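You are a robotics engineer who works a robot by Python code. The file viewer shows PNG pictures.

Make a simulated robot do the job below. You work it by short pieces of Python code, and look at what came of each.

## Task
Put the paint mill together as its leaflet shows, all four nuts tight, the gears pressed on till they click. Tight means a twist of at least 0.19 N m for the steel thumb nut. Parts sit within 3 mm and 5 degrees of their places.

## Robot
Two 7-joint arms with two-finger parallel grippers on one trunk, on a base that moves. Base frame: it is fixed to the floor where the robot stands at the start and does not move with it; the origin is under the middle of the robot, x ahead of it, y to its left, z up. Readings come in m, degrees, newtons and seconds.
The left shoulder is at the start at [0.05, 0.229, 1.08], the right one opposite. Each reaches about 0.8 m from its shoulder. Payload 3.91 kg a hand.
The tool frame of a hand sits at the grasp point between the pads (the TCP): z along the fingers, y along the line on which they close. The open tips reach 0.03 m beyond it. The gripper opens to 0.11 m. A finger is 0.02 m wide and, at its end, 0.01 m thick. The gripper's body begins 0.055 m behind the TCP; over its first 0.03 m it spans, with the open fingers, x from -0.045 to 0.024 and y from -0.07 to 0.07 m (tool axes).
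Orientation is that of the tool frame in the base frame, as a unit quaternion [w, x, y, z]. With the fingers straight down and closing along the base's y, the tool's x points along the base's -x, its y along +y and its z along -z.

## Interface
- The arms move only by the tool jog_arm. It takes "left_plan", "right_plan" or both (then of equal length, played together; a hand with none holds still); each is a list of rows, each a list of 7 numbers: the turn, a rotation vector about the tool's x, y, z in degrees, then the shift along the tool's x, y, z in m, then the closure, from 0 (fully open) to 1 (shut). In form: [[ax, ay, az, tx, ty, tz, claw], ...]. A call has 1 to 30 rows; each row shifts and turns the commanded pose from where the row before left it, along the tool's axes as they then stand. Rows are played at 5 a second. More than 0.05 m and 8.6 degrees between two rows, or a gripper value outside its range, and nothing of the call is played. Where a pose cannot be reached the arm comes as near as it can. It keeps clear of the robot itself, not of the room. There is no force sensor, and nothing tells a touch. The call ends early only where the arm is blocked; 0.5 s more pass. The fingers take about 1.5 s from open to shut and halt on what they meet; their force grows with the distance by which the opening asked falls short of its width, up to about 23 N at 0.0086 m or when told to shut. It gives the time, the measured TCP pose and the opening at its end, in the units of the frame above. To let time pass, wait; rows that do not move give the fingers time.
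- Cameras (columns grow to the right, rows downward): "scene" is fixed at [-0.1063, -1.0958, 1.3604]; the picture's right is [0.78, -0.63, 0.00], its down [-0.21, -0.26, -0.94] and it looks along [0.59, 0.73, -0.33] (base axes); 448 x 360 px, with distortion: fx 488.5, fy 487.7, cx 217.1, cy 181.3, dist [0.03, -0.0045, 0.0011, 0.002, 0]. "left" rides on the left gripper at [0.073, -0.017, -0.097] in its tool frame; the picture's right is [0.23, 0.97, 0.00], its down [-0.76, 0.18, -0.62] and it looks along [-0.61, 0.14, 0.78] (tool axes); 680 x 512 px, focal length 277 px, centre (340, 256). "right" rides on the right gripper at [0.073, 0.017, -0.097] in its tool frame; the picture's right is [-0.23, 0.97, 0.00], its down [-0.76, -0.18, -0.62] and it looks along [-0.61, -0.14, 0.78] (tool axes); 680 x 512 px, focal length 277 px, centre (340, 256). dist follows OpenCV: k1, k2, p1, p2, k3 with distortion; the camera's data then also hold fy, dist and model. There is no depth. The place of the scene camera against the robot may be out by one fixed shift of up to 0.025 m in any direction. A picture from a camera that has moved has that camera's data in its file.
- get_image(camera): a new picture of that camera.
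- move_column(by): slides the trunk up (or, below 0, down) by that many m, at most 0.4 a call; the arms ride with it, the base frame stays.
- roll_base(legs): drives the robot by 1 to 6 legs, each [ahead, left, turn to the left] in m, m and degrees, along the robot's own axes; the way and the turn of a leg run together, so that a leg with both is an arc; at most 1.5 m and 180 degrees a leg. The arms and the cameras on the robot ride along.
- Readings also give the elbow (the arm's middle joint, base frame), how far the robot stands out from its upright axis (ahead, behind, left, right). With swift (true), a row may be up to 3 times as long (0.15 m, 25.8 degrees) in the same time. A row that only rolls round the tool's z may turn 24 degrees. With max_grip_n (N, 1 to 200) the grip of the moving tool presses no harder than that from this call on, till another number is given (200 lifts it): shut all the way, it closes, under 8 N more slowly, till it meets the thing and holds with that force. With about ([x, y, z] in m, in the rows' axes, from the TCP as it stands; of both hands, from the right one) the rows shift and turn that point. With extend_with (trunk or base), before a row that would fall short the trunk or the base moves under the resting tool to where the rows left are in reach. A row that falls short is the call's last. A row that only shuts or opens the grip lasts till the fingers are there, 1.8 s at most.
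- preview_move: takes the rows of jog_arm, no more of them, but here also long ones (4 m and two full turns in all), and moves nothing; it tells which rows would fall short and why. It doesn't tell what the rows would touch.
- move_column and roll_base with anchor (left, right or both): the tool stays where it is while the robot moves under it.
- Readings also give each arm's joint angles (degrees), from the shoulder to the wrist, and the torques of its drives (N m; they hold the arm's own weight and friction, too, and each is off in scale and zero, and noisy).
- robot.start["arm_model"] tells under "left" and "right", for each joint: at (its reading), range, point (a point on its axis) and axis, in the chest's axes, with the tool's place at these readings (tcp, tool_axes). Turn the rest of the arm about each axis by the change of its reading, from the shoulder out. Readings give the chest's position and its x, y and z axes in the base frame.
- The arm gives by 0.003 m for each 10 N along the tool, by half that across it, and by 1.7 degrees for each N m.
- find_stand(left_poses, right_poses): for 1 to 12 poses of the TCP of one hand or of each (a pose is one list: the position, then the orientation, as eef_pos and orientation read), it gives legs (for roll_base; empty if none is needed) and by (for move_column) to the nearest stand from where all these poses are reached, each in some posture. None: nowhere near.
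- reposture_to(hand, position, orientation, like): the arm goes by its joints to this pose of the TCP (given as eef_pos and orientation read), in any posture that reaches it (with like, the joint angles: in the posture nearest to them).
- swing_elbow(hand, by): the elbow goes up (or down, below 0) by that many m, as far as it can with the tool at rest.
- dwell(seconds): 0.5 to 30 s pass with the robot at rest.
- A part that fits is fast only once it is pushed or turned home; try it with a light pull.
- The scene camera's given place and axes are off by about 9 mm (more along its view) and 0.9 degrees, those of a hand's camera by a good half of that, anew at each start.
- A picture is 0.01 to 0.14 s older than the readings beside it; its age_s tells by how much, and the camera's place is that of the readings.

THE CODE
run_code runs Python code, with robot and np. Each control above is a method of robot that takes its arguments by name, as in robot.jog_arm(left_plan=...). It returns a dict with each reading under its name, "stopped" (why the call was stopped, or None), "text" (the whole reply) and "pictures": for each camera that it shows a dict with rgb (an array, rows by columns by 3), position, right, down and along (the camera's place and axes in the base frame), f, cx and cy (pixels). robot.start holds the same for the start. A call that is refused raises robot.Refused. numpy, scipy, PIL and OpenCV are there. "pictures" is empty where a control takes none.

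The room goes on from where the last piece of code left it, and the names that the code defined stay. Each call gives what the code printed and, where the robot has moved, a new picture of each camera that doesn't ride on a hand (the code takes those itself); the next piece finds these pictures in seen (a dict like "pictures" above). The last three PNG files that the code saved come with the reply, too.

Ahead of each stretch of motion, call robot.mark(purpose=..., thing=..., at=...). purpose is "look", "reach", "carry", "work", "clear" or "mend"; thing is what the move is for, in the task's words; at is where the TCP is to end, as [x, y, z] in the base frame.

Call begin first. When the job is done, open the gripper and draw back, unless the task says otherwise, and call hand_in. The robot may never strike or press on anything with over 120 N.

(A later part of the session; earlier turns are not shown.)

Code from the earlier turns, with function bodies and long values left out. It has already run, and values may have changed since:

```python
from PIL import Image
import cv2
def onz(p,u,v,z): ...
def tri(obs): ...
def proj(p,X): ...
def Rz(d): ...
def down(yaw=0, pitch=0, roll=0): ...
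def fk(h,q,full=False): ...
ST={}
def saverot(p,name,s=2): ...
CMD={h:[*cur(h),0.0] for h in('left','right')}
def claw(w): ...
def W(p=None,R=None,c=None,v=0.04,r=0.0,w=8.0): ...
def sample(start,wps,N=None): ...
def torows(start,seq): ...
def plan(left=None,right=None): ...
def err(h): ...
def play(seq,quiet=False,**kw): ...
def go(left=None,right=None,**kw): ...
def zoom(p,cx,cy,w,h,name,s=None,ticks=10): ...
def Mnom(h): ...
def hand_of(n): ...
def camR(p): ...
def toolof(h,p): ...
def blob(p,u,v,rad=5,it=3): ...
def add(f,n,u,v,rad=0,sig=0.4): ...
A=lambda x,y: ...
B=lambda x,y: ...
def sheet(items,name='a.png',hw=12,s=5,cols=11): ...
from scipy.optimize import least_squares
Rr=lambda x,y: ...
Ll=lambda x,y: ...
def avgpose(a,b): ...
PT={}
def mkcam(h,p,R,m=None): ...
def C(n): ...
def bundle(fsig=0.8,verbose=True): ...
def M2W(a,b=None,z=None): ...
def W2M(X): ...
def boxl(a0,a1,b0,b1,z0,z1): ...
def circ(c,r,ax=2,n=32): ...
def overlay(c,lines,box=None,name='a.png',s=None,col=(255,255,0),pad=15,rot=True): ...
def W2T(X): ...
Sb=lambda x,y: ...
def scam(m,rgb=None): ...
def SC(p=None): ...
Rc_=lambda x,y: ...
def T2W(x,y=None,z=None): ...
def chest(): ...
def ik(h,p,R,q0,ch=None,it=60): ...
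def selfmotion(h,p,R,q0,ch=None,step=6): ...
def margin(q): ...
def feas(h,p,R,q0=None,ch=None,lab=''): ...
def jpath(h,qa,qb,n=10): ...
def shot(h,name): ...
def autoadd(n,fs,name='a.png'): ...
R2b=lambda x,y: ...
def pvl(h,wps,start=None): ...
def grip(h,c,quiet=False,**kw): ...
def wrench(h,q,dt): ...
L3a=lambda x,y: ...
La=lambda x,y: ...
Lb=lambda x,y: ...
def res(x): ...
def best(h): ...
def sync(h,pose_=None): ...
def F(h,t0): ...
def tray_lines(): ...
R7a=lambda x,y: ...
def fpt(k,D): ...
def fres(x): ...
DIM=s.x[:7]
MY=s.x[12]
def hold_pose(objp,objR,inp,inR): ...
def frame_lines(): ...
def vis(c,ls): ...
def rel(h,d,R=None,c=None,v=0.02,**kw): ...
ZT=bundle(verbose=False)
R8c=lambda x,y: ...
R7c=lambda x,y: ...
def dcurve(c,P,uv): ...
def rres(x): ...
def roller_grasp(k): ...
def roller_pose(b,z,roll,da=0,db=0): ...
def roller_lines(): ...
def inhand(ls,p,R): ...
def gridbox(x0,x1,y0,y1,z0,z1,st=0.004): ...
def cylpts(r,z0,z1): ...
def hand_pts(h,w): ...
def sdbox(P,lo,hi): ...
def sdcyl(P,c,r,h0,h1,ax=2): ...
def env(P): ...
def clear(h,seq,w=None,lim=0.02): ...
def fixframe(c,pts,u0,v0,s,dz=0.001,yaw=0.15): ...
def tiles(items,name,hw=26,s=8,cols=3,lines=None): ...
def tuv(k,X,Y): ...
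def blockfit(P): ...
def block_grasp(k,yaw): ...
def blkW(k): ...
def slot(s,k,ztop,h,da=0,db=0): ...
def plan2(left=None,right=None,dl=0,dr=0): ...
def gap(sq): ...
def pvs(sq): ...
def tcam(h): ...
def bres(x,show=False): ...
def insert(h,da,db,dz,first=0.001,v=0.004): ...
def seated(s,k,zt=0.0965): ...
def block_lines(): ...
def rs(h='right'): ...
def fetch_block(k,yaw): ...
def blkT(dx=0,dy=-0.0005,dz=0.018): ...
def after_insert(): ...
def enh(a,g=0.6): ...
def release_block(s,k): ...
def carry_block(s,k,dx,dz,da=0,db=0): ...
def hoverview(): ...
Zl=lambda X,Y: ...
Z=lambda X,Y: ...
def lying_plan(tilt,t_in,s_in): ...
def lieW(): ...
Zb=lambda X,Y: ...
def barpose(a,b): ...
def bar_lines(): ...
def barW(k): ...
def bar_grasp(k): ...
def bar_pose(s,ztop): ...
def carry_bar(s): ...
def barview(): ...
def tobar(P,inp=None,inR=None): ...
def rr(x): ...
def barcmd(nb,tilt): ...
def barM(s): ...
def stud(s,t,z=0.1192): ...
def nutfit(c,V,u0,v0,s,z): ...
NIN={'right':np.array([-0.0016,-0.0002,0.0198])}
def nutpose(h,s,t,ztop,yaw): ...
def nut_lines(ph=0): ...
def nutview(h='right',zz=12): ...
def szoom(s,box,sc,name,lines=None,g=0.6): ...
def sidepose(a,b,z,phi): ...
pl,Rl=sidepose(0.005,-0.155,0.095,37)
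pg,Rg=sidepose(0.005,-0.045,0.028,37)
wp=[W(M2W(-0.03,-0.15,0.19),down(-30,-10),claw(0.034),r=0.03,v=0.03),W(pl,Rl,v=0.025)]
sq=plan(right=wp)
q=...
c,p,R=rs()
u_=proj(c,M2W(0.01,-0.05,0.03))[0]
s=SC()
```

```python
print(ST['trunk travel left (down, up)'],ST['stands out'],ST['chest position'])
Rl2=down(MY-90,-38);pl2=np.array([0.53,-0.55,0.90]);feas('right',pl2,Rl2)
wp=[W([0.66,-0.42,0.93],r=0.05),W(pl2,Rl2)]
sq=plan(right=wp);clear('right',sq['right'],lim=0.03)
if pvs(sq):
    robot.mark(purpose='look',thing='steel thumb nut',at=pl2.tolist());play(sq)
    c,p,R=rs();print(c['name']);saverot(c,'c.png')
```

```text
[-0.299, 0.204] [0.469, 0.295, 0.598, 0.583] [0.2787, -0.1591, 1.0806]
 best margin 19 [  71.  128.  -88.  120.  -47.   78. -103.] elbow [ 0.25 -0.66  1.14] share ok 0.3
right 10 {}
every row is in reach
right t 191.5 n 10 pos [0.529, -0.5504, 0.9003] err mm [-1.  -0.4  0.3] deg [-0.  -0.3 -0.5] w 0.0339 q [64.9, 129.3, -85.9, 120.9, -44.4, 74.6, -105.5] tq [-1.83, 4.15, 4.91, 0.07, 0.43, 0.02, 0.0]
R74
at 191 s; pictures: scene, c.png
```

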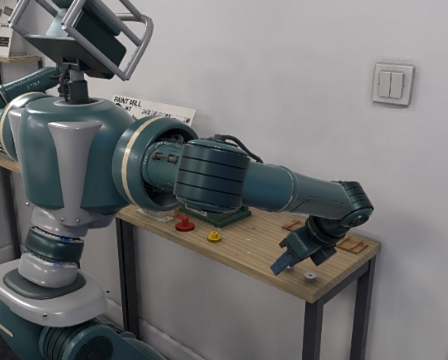

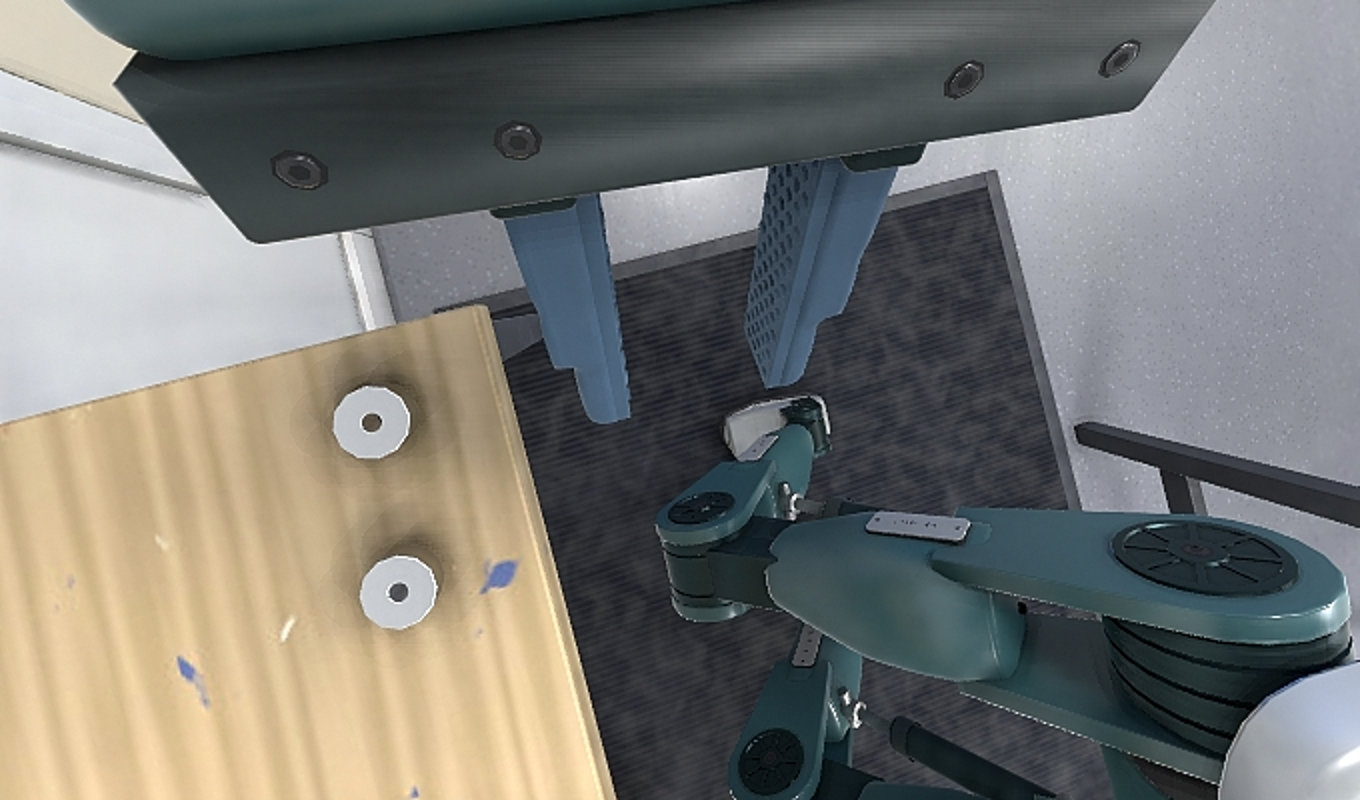

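```python
Image.fromarray(enh(np.array(Image.fromarray(c['rgb']).crop((0,0,460,340)).resize((460*3,340*3),Image.BICUBIC).rotate(180)),0.55)).save('a.png')
def floorview(c,z=0.0,x0=-0.3,x1=1.0,y0=-1.0,y1=0.8,res=0.002):
    xs=np.arange(x1,x0,-res);ys=np.arange(y1,y0,-res);Y,X=np.meshgrid(ys,xs)
    P=np.stack([X,Y,np.full_like(X,z)],-1).reshape(-1,3);u=proj(c,P);fr=((P-np.array(c['position']))@np.array(c['along']))>0.01
    u[~fr]=-1;m=u.reshape(*X.shape,2).astype(np.float32);return cv2.remap(c['rgb'],m[...,0],m[...,1],cv2.INTER_CUBIC)
Image.fromarray(np.vstack([np.hstack([enh(floorview(C(n),res=0.0026),0.6) for n in pr]) for pr in(('R74','R73'),('L72','R71'))])).save('b.png')
```

```text
at 191 s; pictures: a.png, b.png
```

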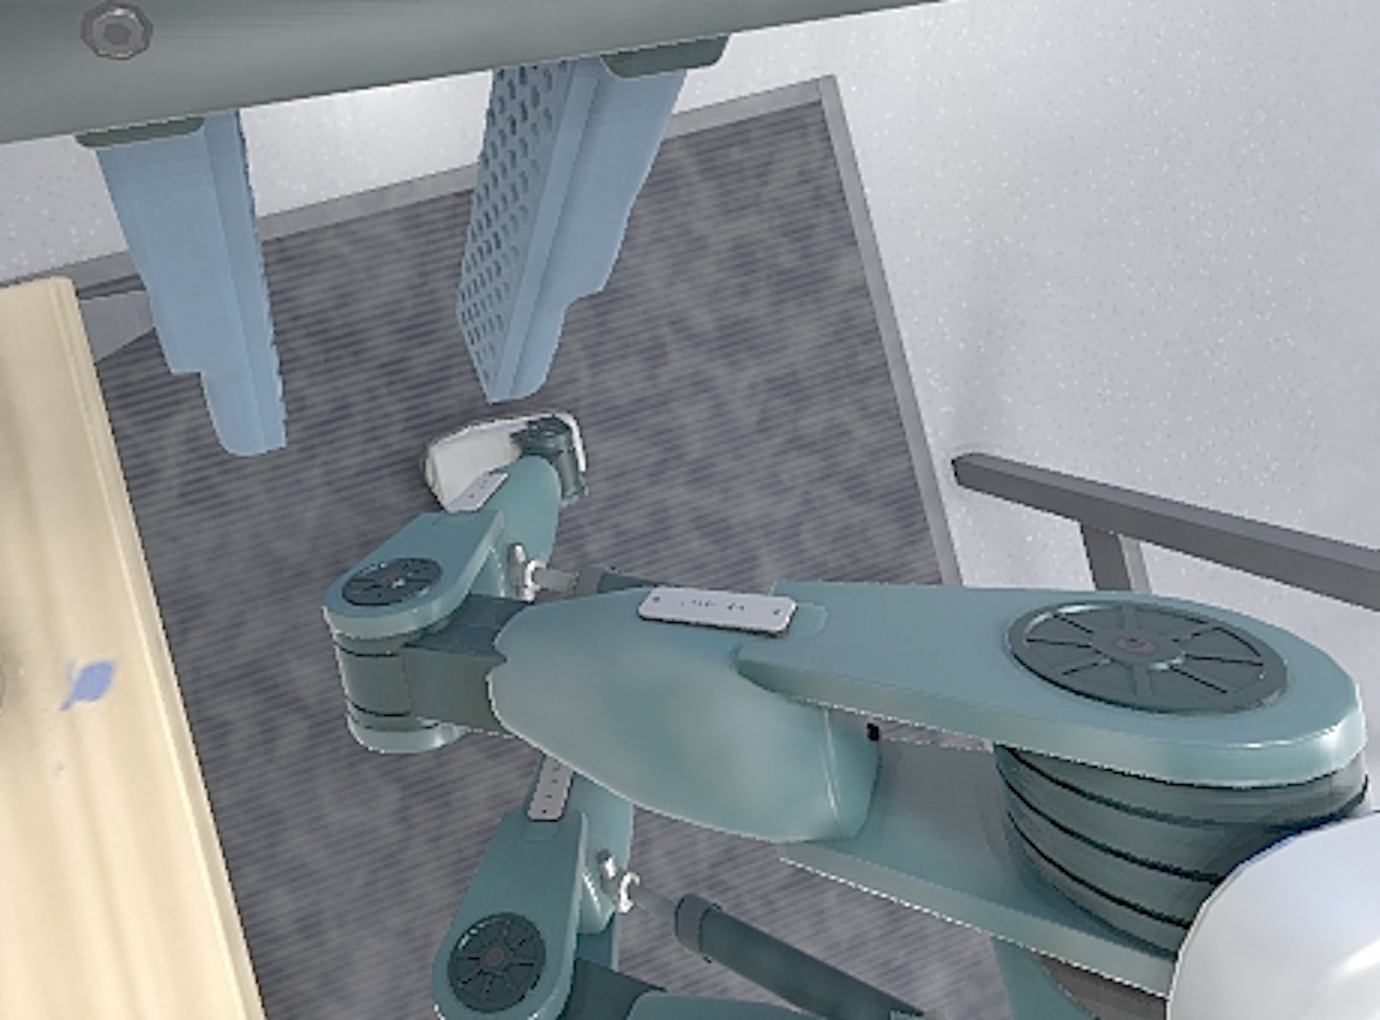

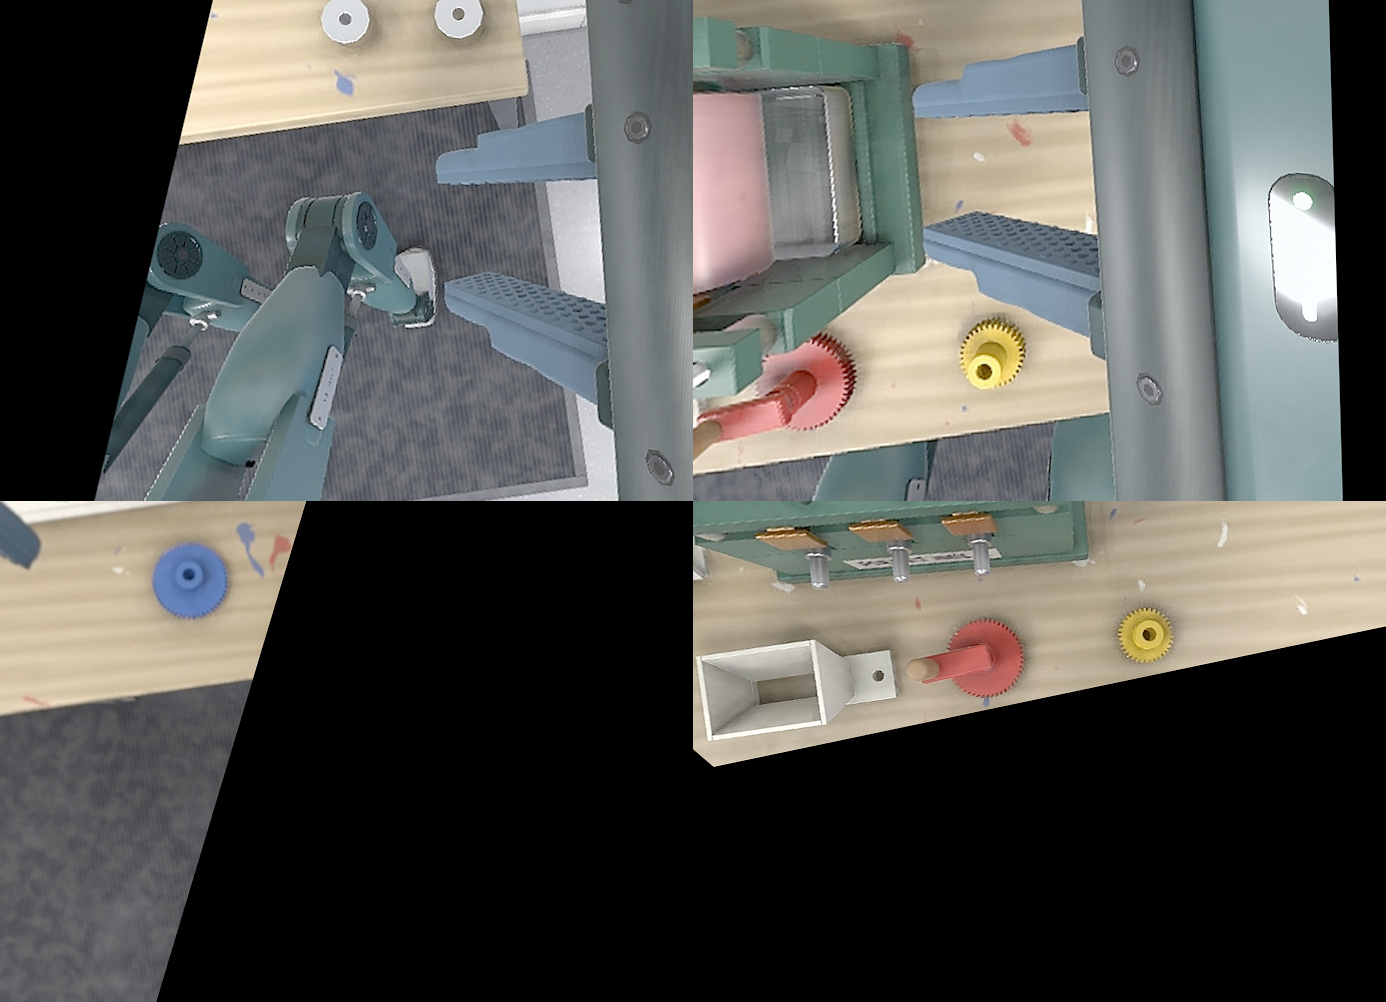

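```python
def rect(c,ctr,half=0.022,n=440,yaw=0):
    t=np.linspace(half,-half,n);Y,X=np.meshgrid(t,t);P=np.stack([X,Y,0*X],-1).reshape(-1,3)@Rz(yaw).T+ctr
    m=proj(c,P).reshape(n,n,2).astype(np.float32);a=cv2.remap(c['rgb'],m[...,0],m[...,1],cv2.INTER_CUBIC)
    a=enh(a,0.8);cv2.drawMarker(a,(n//2,n//2),(255,0,255),0,12,1);return a
c74=C('R74')
for k,(X,Y) in dict(nutC=(399,592),nutD=(371,423)).items():
    u,v=679.5-X/2,399.5-Y/2;print(k,onz(c74,u,v,0.8108),PT[k])
Image.fromarray(np.vstack([np.hstack([rect(C('R69'),[0.6815,-0.2811,0.8108]),rect(C('R70'),[0.684,-0.2811,0.8108]),rect(C('R70'),[0.684,-0.2811,0.8108],yaw=13.9)]),
   np.hstack([rect(c74,[0.6313,-0.4591,0.8108]),rect(c74,[0.6342,-0.5196,0.8108]),rect(C('R70'),[0.684,-0.2811,0.8008],yaw=13.9)])])).save('a.png')
```

```text
nutC [ 0.631  -0.459   0.8108] [ 0.6313 -0.4591  0.8106]
nutD [ 0.6342 -0.5193  0.8108] [ 0.6342 -0.5196  0.8108]
at 191 s; pictures: a.png
```

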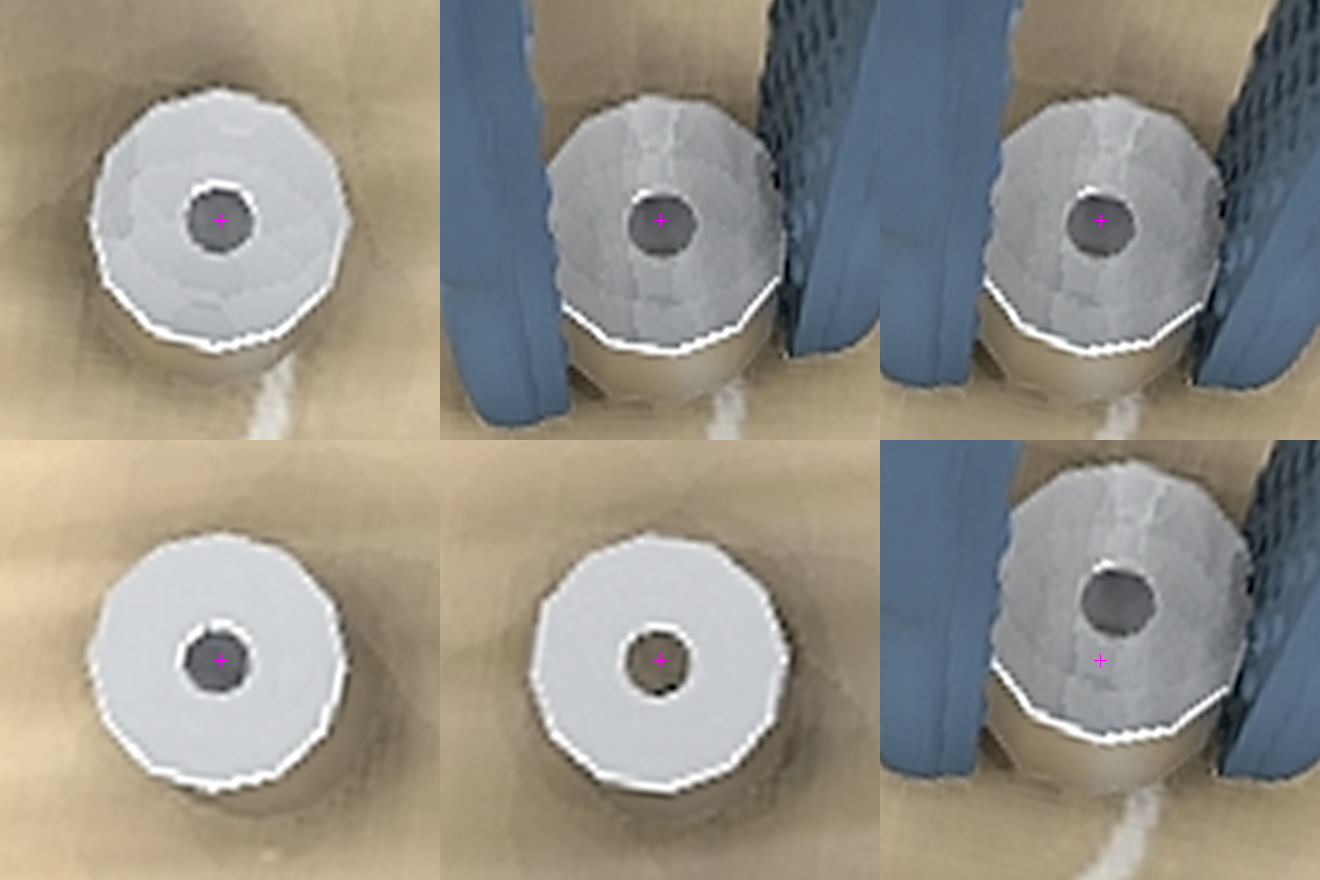

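```python
p_=np.array([0.6827,-0.2816,0.8785]);st=[p_,down(13.9),1.0];pa,Ra=nutpose('right',-1,-1,0.1192+0.010+0.036,25)
s_=sample(st,[W([p_[0],p_[1],pa[2]+0.004],r=0.03,v=0.035),W(pa-[0,0,0.002],Ra,v=0.025)])
for r_,x in zip(torows(st,s_),s_): print(r_,W2M(x[0]).round(3))
print(robot.start['text'][:1500])
```

```text
[0.0, 0.0, 0.0, 0.0, 0.0, -0.015531306422790435, 1.0] [-0.036 -0.188  0.097]
[0.0, 0.0, 0.0, 0.0, 0.0, -0.03106261284558087, 1.0] [-0.036 -0.188  0.128]
[0.0, 0.0, 0.0, 0.0, 0.0, -0.03106261284558087, 1.0] [-0.036 -0.188  0.159]
[0.0, 0.0, -0.728961786385067, -0.00016123293554663759, 0.01155958852405098, -0.024981805787392838, 1.0] [-0.038 -0.177  0.184]
[0.0, 0.0, -2.6017354587509227, -0.0005781846243391321, 0.02167418610843909, -0.002980718559506212, 1.0] [-0.041 -0.155  0.187]
[0.0, 0.0, -2.219800787103999, -0.001595529533611558, 0.02209758532040369, 0.001199892317353512, 1.0] [-0.045 -0.133  0.186]
[0.0, 0.0, -2.219800787104005, -0.002450241120581901, 0.02201920320847602, 0.0011998923173535123, 1.0] [-0.048 -0.111  0.185]
[0.0, 0.0, -2.219800787103999, -0.0033012753383258263, 0.021907774250838674, 0.0011998923173535123, 1.0] [-0.052 -0.09   0.184]
[0.0, 0.0, -1.1099003935519973, -0.002073677469121513, 0.010881732841112466, 0.0005999461586767562, 1.0] [-0.053 -0.079  0.183]
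time_s: 0.0
left_eef_pos: [0.3501, 0.0457, 1.1402]
left_orientation: [0.0, 0.0, 1.0, 0.0]
left_gripper_width: 0.1098
left_joint angles: [115.8, 20.7, -72.7, 97.7, -60.6, 110.8, -93.6]
left_joint torques: [8.85, -0.08, 5.7, -2.58, 0.12, -0.03, -0.06]
left_elbow: [0.3136, 0.3235, 1.2144]
right_eef_pos: [0.3237, -0.2623, 1.0735]
right_orientation: [0.0, 0.001, 1.0, 0.001]
right_gripper_width: 0.11
right_joint angles: [-10.8, 127.5, 35.1, 121.9, -48.3, 86.1, -134.1]
right_joint torques: [6.36, 5.68, 4.13, -3.52, -0.02, -0.05, -0.04]
right_elbow: [0.1056, -0.4673, 1.2739]
trunk travel left (down, up): [-0.3, 0.203]
robot x, y, heading: [0.0009, -0.0, 0.1]
stands out: [0.395, 0.295, 0.384, 0.542]
chest position: [0.0002, 0.0004, 1.0801]
chest axes: [[1.0, 0.0, 0.0], [0.0, 1.0, 0.0], [0.0, 0.0, 1.0]]
at 191 s; pictures: none, as the robot has not moved
```

```python
nd=np.array([0.6342,-0.5193,0.8108]);g=np.array([nd[0],nd[1],ZT+0.0300])
wp=[W([0.60,-0.525,0.895],down(-72,-10),claw(0.036),r=0.03,v=0.025),W(g+[0,0,0.024],down(-70),v=0.018)]
sq=plan(right=wp);clear('right',sq['right'],lim=0.03);feas('right',g,down(-70))
if pvs(sq):
    robot.mark(purpose='reach',thing='steel thumb nut',at=g.tolist());play(sq)
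    c,p,R=rs();print(c['name'],p,R.T@(nd-p))
    Image.fromarray(rect(c,nd,n=880,yaw=-70)).save('a.png');saverot(c,'c.png')
```

```text
right 8 {'finger/table': (0.024, 7)}
 best margin 17 [ 118.  103. -127.  127. -101.   85.  -72.] elbow [ 0.39 -0.69  1.04] share ok 0.38
every row is in reach
right t 193.5 n 8 pos [0.6335, -0.5197, 0.8538] err mm [-0.7 -0.4  2.8] deg [ 0.1 -0.3 -0.2] w 0.036 q [49.0, 102.9, -62.0, 128.4, -91.0, 74.9, -71.5] tq [4.24, 6.97, 4.99, 0.5, 0.0, -0.17, -0.1]
R75 [ 0.633  -0.5198  0.8536] [0.0001 0.0011 0.0428]
at 194 s; pictures: scene, a.png, c.png
```

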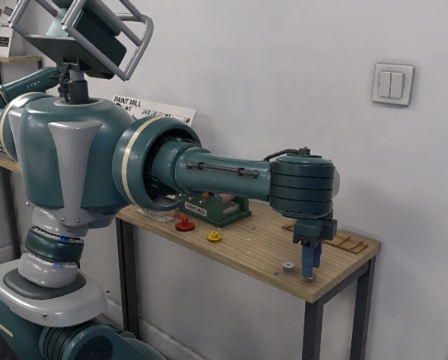

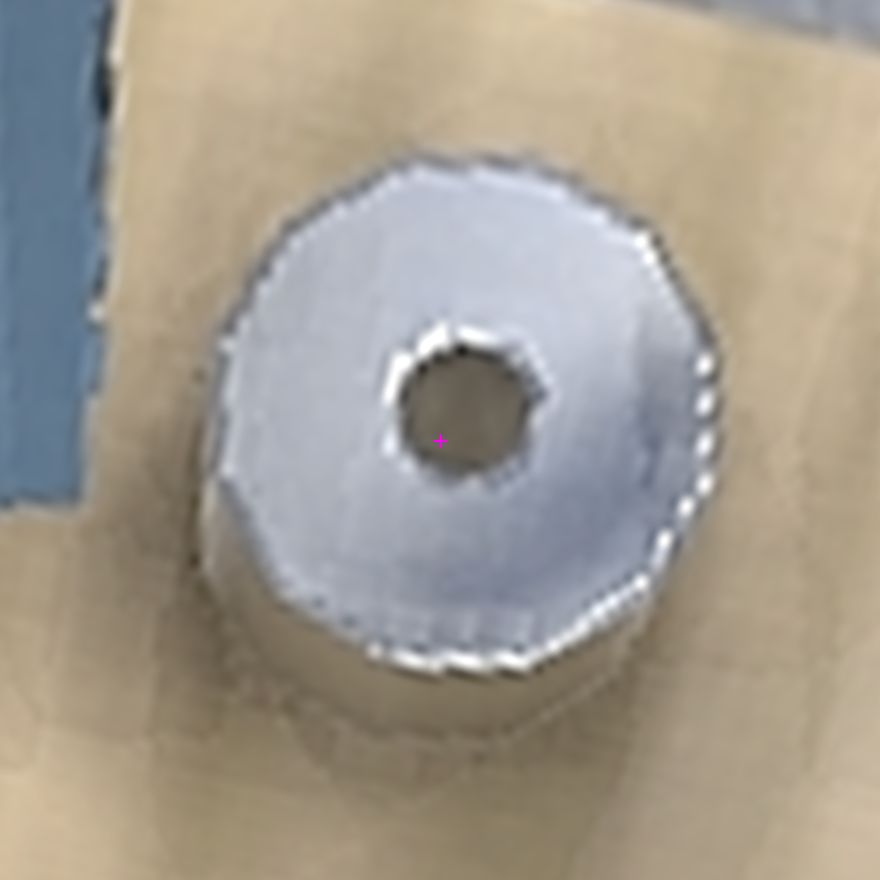

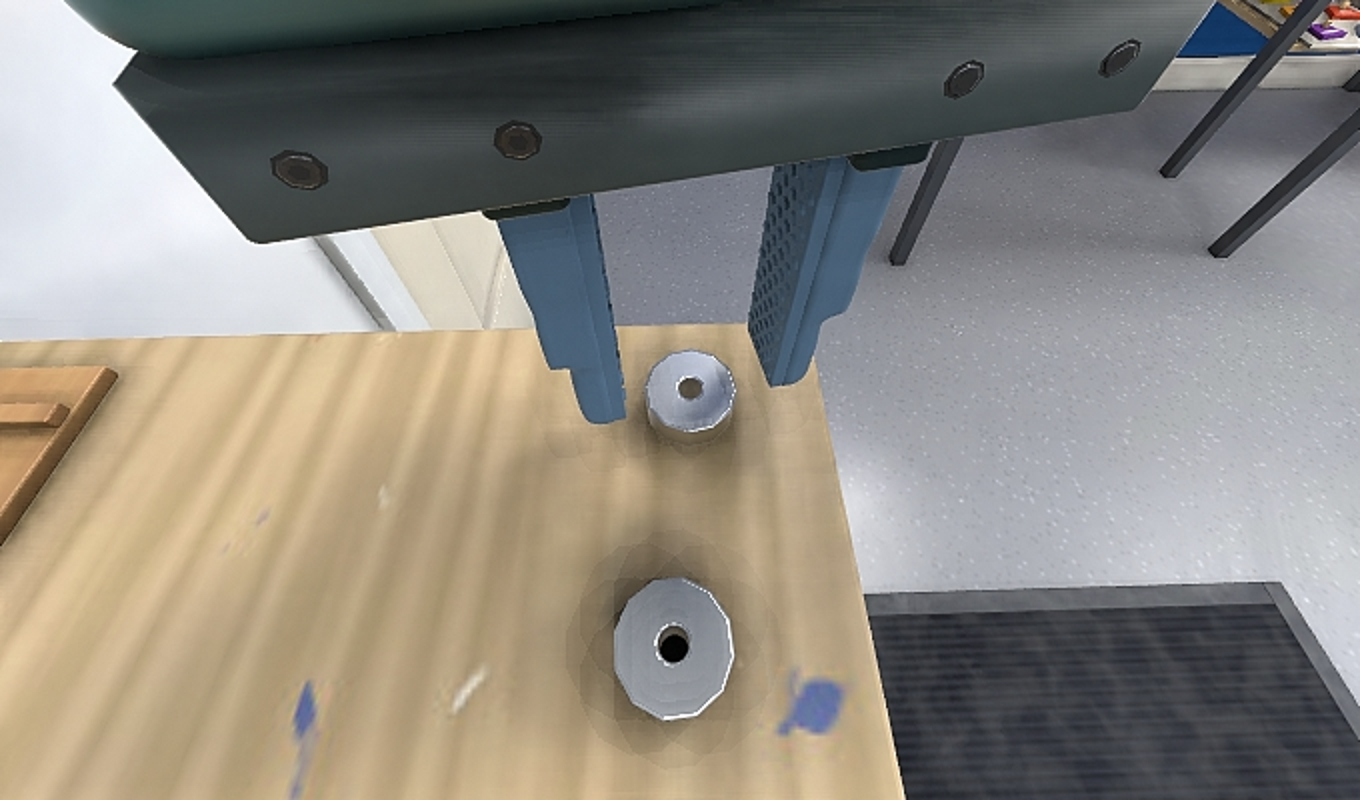

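```python
g=CMD['right'][0]+CMD['right'][1]@[-0.0011,-0.0003,0];g[2]=ZT+0.029
robot.mark(purpose='reach',thing='steel thumb nut',at=g.tolist())
go(right=[W(g,c=claw(0.033),v=0.01)])
def inview(c,z=0.0185,n=440,half=0.022,h='right'):
    t=tcam(h);t['rgb']=c['rgb']
    tt=np.linspace(-half,half,n);Y,X=np.meshgrid(-tt,tt);P=np.stack([X,Y,0*X+z],-1).reshape(-1,3)
    m=proj(t,P).reshape(n,n,2).astype(np.float32);a=enh(cv2.remap(c['rgb'],m[...,0],m[...,1],cv2.INTER_CUBIC),0.8)
    cv2.drawMarker(a,(n//2,n//2),(255,0,255),0,12,1);cv2.circle(a,(n//2,n//2),int(round(0.013/half*n/2)),(255,255,0),1,cv2.LINE_AA);return a
c1,p,R=rs();z1=p[2]-0.8108;print(c1['name'],z1)
grip('right',1.0,max_grip_n=12)
c2,p,R=rs();print(c2['name'],p[2]-0.8108)
Image.fromarray(np.hstack([inview(c1,z1,660),inview(c2,z1,660)])).save('a.png')
```

```text
right t 194.6 n 4 pos [0.6317, -0.5203, 0.83] err mm [-2.6  0.1  4. ] deg [ 0.1 -0.3 -0.2] w 0.0326 q [46.7, 101.5, -64.5, 127.6, -94.3, 71.2, -70.8] tq [2.33, 6.34, 3.59, 0.1, -0.04, 0.19, -0.07]
R76 0.019251043271259816
right t 195.6 n 1 pos [0.6317, -0.5206, 0.8299] err mm [-2.6 -0.2  3.9] deg [-0.  -0.  -0.2] w 0.0242 q [46.6, 101.3, -64.3, 127.4, -94.2, 71.7, -70.8] tq [2.31, 5.62, 3.18, 0.5, -0.07, -0.4, -0.04]
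R77 0.019235087064717105
at 196 s; pictures: scene, a.png
```

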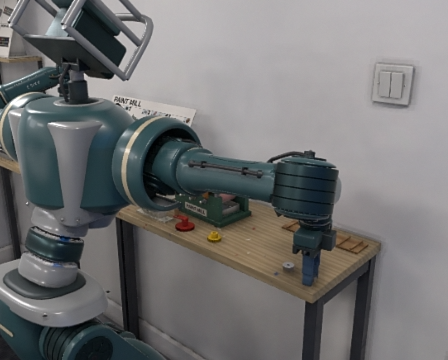

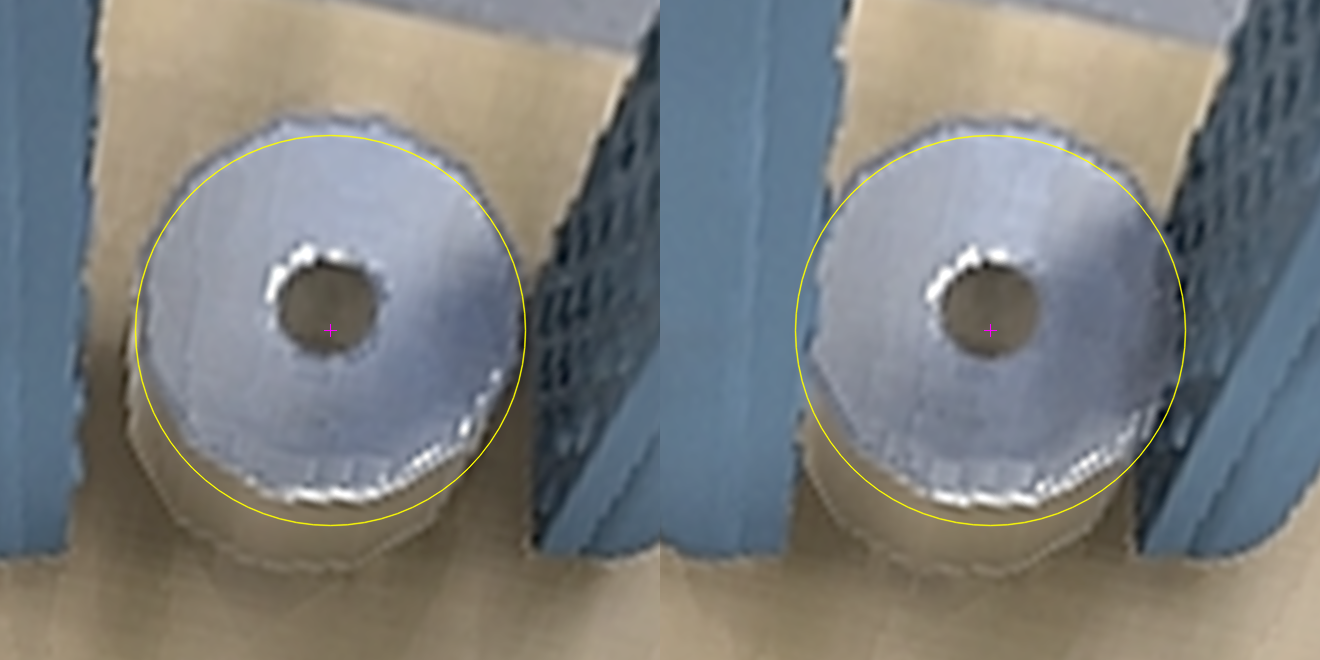

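```python
from scipy.ndimage import map_coordinates,gaussian_filter1d
c75=C('R75');c74=C('R74')
cc=onz(c75,679.5-673/2,399.5-647/2,0.8108);print(cc)
X,e=tri([(c75,679.5-673/2,399.5-645/2),(c74,679.5-399/2,399.5-592/2)]);print('nutC',X,e)
X,e=tri([(c75,679.5-690/2,399.5-388/2),(c74,679.5-371/2,399.5-423/2)]);print('nutD',X,e)
def rect2(c,ctr,yaw,n=660,half=0.022):
    a=rect(c,ctr,half,n,yaw);an=np.radians(15+30*np.arange(13));pts=np.stack([np.cos(an),np.sin(an)],1)*0.01294/half*n/2+n/2-0.5
    cv2.polylines(a,[np.round(pts*16).astype(np.int32)],False,(255,255,0),1,cv2.LINE_AA,4);return a
Image.fromarray(np.hstack([rect2(c75,cc,13.5-90),rect2(c74,[0.6342,-0.5193,0.8108],-70)])).save('a.png')
```

```text
[ 0.6308 -0.4594  0.8108]
nutC [ 0.6307 -0.4595  0.8119] [0.0001, 0.0001]
nutD [ 0.6334 -0.5198  0.8132] [0.0002, 0.0002]
at 196 s; pictures: a.png
```

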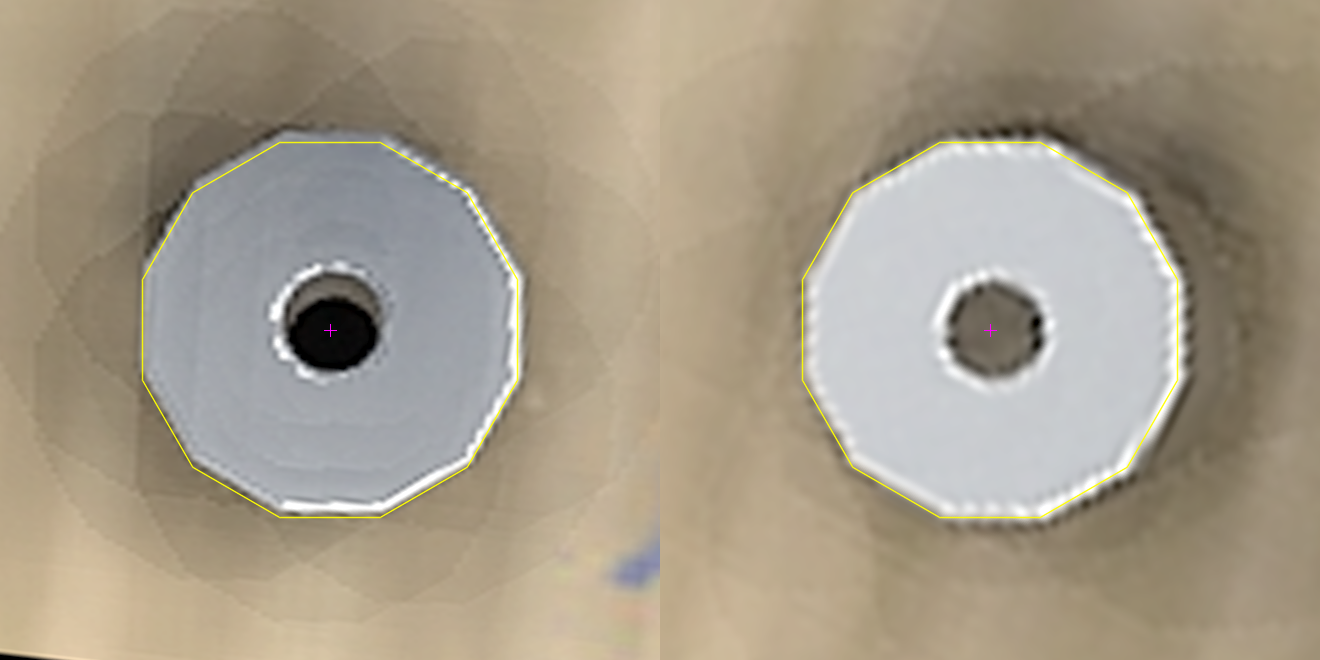

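```python
NIN['right']=np.array([0.0,0.0002,0.0168])
robot.mark(purpose='carry',thing='steel thumb nut',at=nutpose('right',-1,1,0.125,25)[0].tolist())
p0=CMD['right'][0].copy()
go(right=[W(p0+[0.004,0.01,0.034],v=0.012)])
c3,p,R=rs();print(c3['name'])
Image.fromarray(np.hstack([inview(c2,0.0168,660),inview(c3,0.0168,660)])).save('a.png')
```

```text
right t 197.0 n 4 pos [0.6381, -0.5112, 0.8604] err mm [-0.2 -0.8  0.4] deg [-0.  -0.  -0.2] w 0.0241 q [49.1, 101.0, -59.5, 128.6, -90.5, 77.9, -69.7] tq [3.64, 6.72, 5.07, 0.44, -0.12, -0.17, -0.01]
R78
at 197 s; pictures: scene, a.png
```

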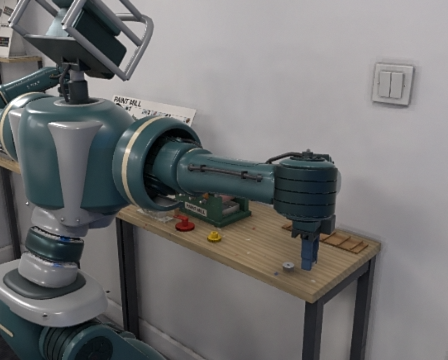

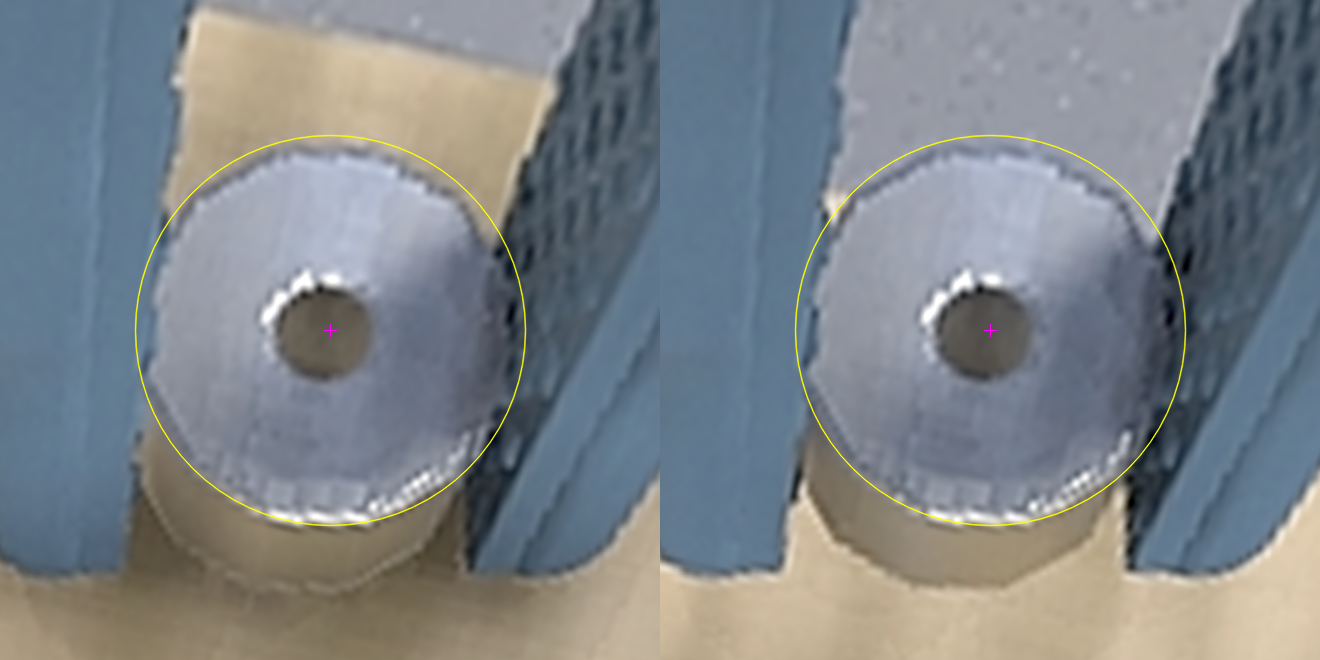

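```python
def nutview(h='right'):
    c,p,R=rs(h);print(c['name'],'nut top (mill)',W2M(p+R@NIN[h]).round(4),'w',ST[h+'_gripper_width'])
    L_=vis(c,[M2W(l) for l in frame_lines()]+barM(-1)+barM(1)+[(l+NIN[h])@R.T+p for l in nut_lines(15)])
    overlay(c,L_,(240,100,440,300),'a.png',5)
    Image.fromarray(enh(zoom(c,335 if h=='right' else 345,200,120,110,None,9),0.7)).save('b.png');saverot(c,'c.png')
    return c,p,R
pa,Ra=nutpose('right',-1,1,0.1192+0.013+0.036,15)
wp=[W([0.665,-0.36,0.875],down(-50),r=0.04,v=0.025),W([0.655,-0.25,0.975],down(-25),r=0.04,v=0.025),W(pa-[0,0,0.002],Ra,v=0.025)]
sq=plan(right=wp);clear('right',sq['right'],0.024,lim=0.035)
if pvs(sq): play(sq)
c,p,R=nutview()
```

```text
right 23 {'finger/table': (0.0342, 0), 'finger/stud': (0.03, 14), 'finger/bar': (0.0347, 17)}
every row is in reach
right t 202.1 n 23 pos [0.6472, -0.0174, 0.98] err mm [-0.4  0.1  0.1] deg [-0.1 -0.1 -0.1] w 0.0241 q [95.9, 1.8, -79.6, 89.1, -84.3, 100.6, -96.1] tq [13.5, 1.19, 6.32, -0.01, -0.12, -0.16, 0.0]
R79 nut top (mill) [-0.0527  0.0779  0.1666] w 0.0241
a.png raw u = 439.5 - X/5 ; v = 299.5 - Y/5
None raw u = 394.5 - X/9 ; v = 254.5 - Y/9
at 202 s; pictures: scene, a.png, b.png, c.png
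```

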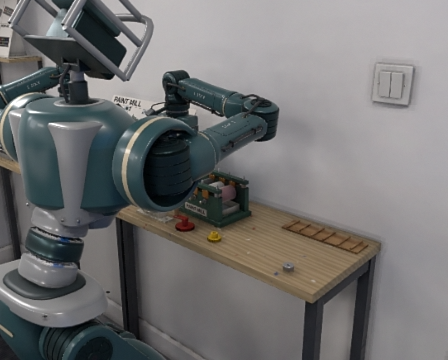

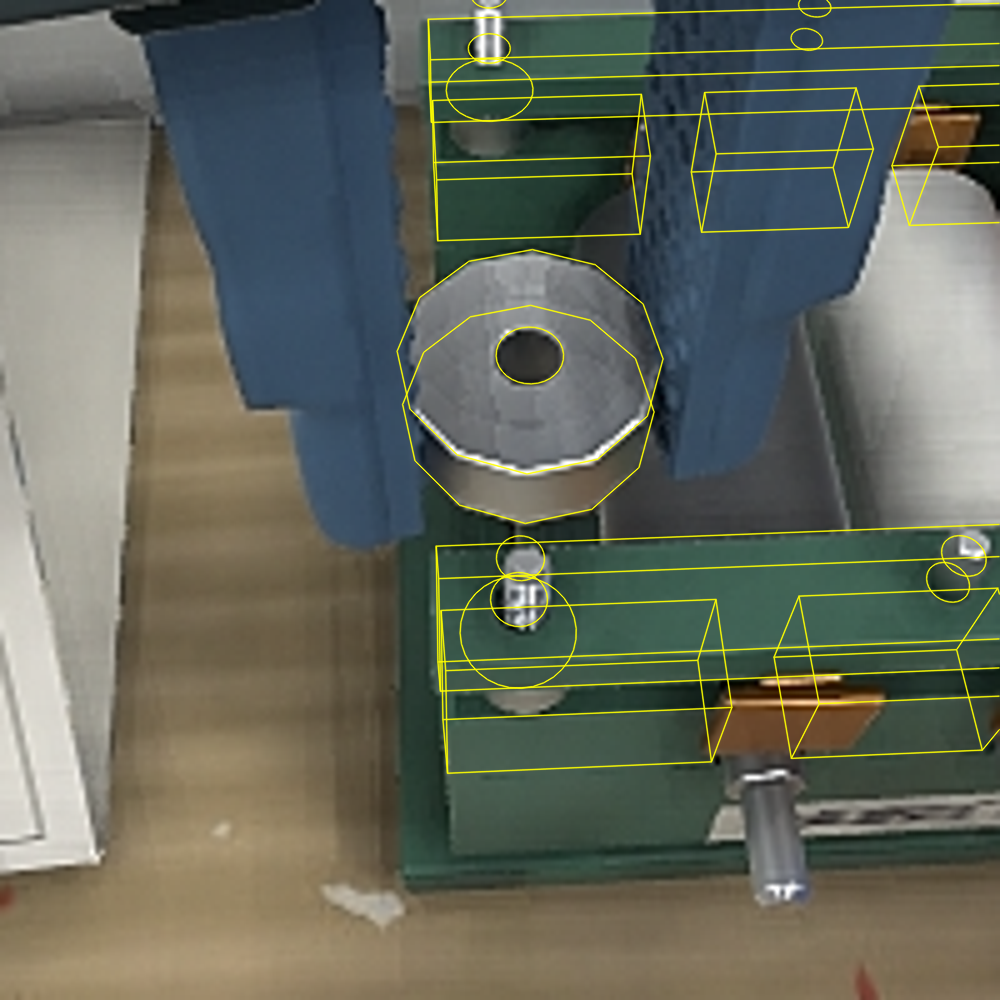

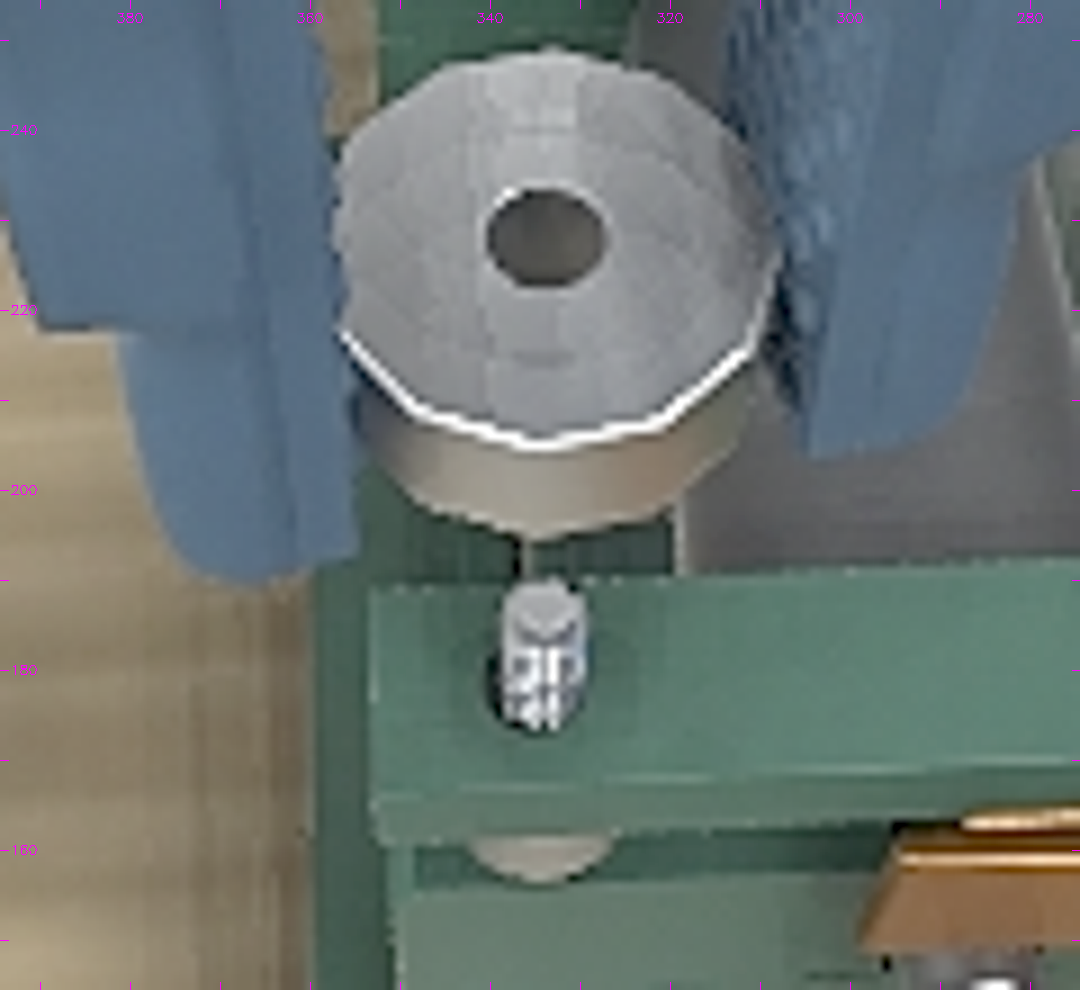

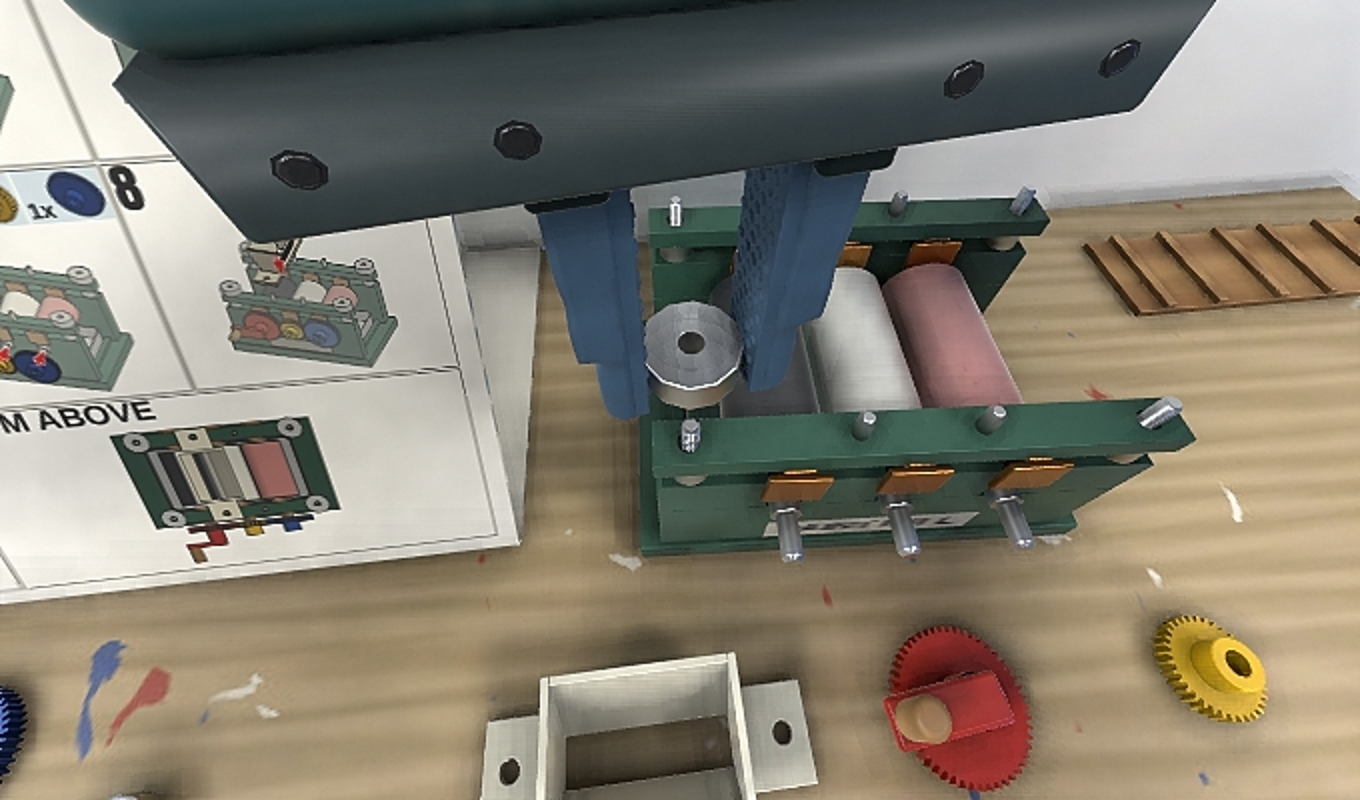

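```python
def studtiles(c,keys=((-1,1),(-1,-1),(1,1),(1,-1)),w=30,s=11):
    out=[];org={}
    for k in keys:
        u=proj(c,stud(*k))[0];x0,y0=int(u[0]-w/2),int(u[1]-w/2)
        a=enh(np.array(Image.fromarray(c['rgb']).crop((x0,y0,x0+w,y0+w)).resize((w*s,w*s),Image.BICUBIC)),0.8)
        L_=proj(c,M2W(circ([k[0]*DIM[0],k[1]*DIM[1],0.1192],0.0021)))
        b=a.copy();cv2.polylines(b,[np.round(((L_-[x0,y0]+0.5)*s-0.5)*16).astype(np.int32)],False,(255,0,255),1,cv2.LINE_AA,4)
        out.append(np.vstack([a[::-1,::-1],b[::-1,::-1]]));org[k]=(x0+w-0.5,y0+w-0.5);print(k,'model at tile px',((np.array(org[k])-u)*s).round(0)+[w*s*(len(out)-1),0])
    Image.fromarray(np.hstack(out)).save('a.png');return [(k,org[k][0]+w*i,org[k][1]) for i,k in enumerate(keys)]
TO=studtiles(c)
```

```text
(-1, 1) model at tile px [155. 150.]
(-1, -1) model at tile px [485. 155.]
(1, 1) model at tile px [812. 156.]
(1, -1) model at tile px [1140.  157.]
at 202 s; pictures: a.png
```

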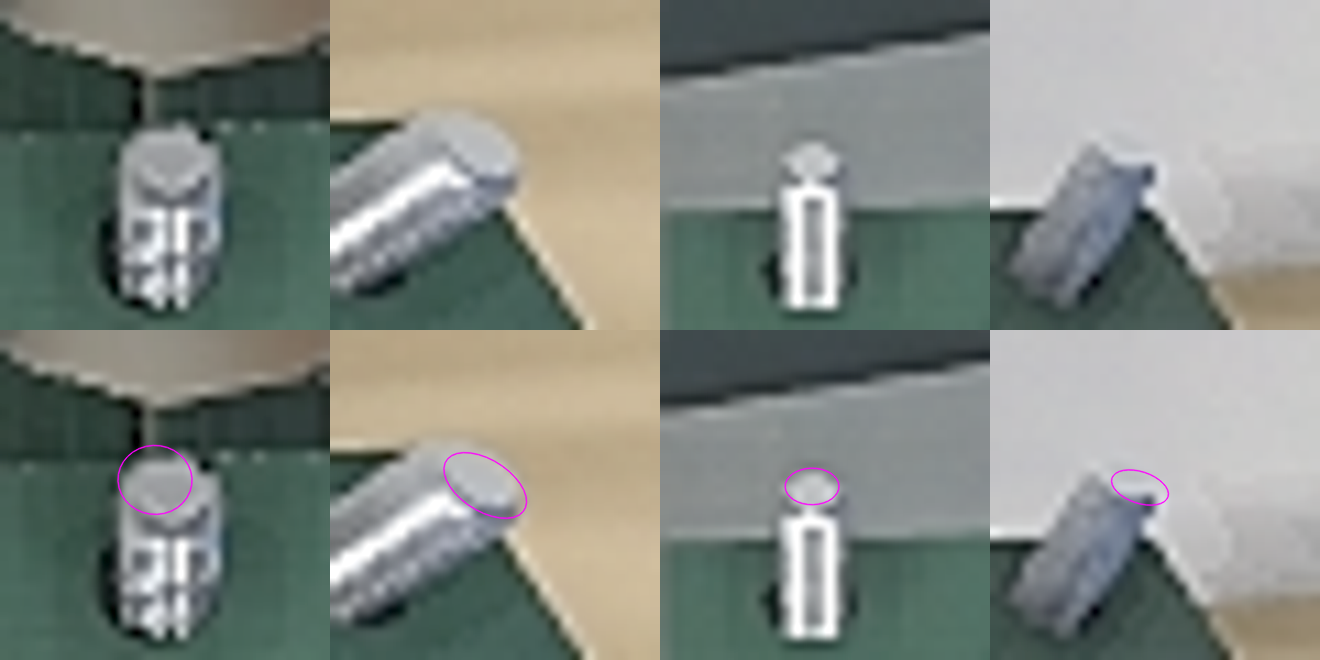

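```python
def studfit(c,TO,obs,s=11,dz=0.0015,yaw=0.4):
    def res(x):
        o=[(proj(c,M2W(Rz(x[3])@np.array([k[0]*DIM[0],k[1]*DIM[1],0.1192])+x[:3]))[0]-[u0-(X+.5)/s,v0-(Y+.5)/s])/0.35 for (k,u0,v0),ob in zip(TO,obs) if ob for X,Y in[ob]]
        return np.concatenate([np.ravel(o),[x[2]/dz,x[3]/yaw]])
    r=least_squares(res,np.zeros(4),x_scale=[.001]*3+[1]);x=r.x;print('frame offset mm',(x[:3]*1000).round(1),'yaw',x[3].round(2),'res px',(r.fun[:-2]*0.35).round(1))
    k,u0,v0=TO[0];X,Y=obs[0];tip=onz(c,u0-(X+.5)/s,v0-(Y+.5)/s,ZT+0.1192+x[2]);return tip,x
tip,x=studfit(c,TO,[(170,158),(482,146),(811,160),(1126,152)])
nb_=p+R@(NIN['right']+[0,0,0.013]);print('tip',W2M(tip),'nut bottom',W2M(nb_),'diff mm',(W2M(tip)-W2M(nb_))*1000)
```

```text
frame offset mm [ 0.3 -0.3 -0.5] yaw 0.46 res px [ 0.2  0.1  0.   0.3  0.  -0.3 -0.4 -0.1]
tip [-0.0522  0.0773  0.1188] nut bottom [-0.0527  0.0779  0.1536] diff mm [  0.5375  -0.6209 -34.7747]
at 202 s; pictures: none, as the robot has not moved
```

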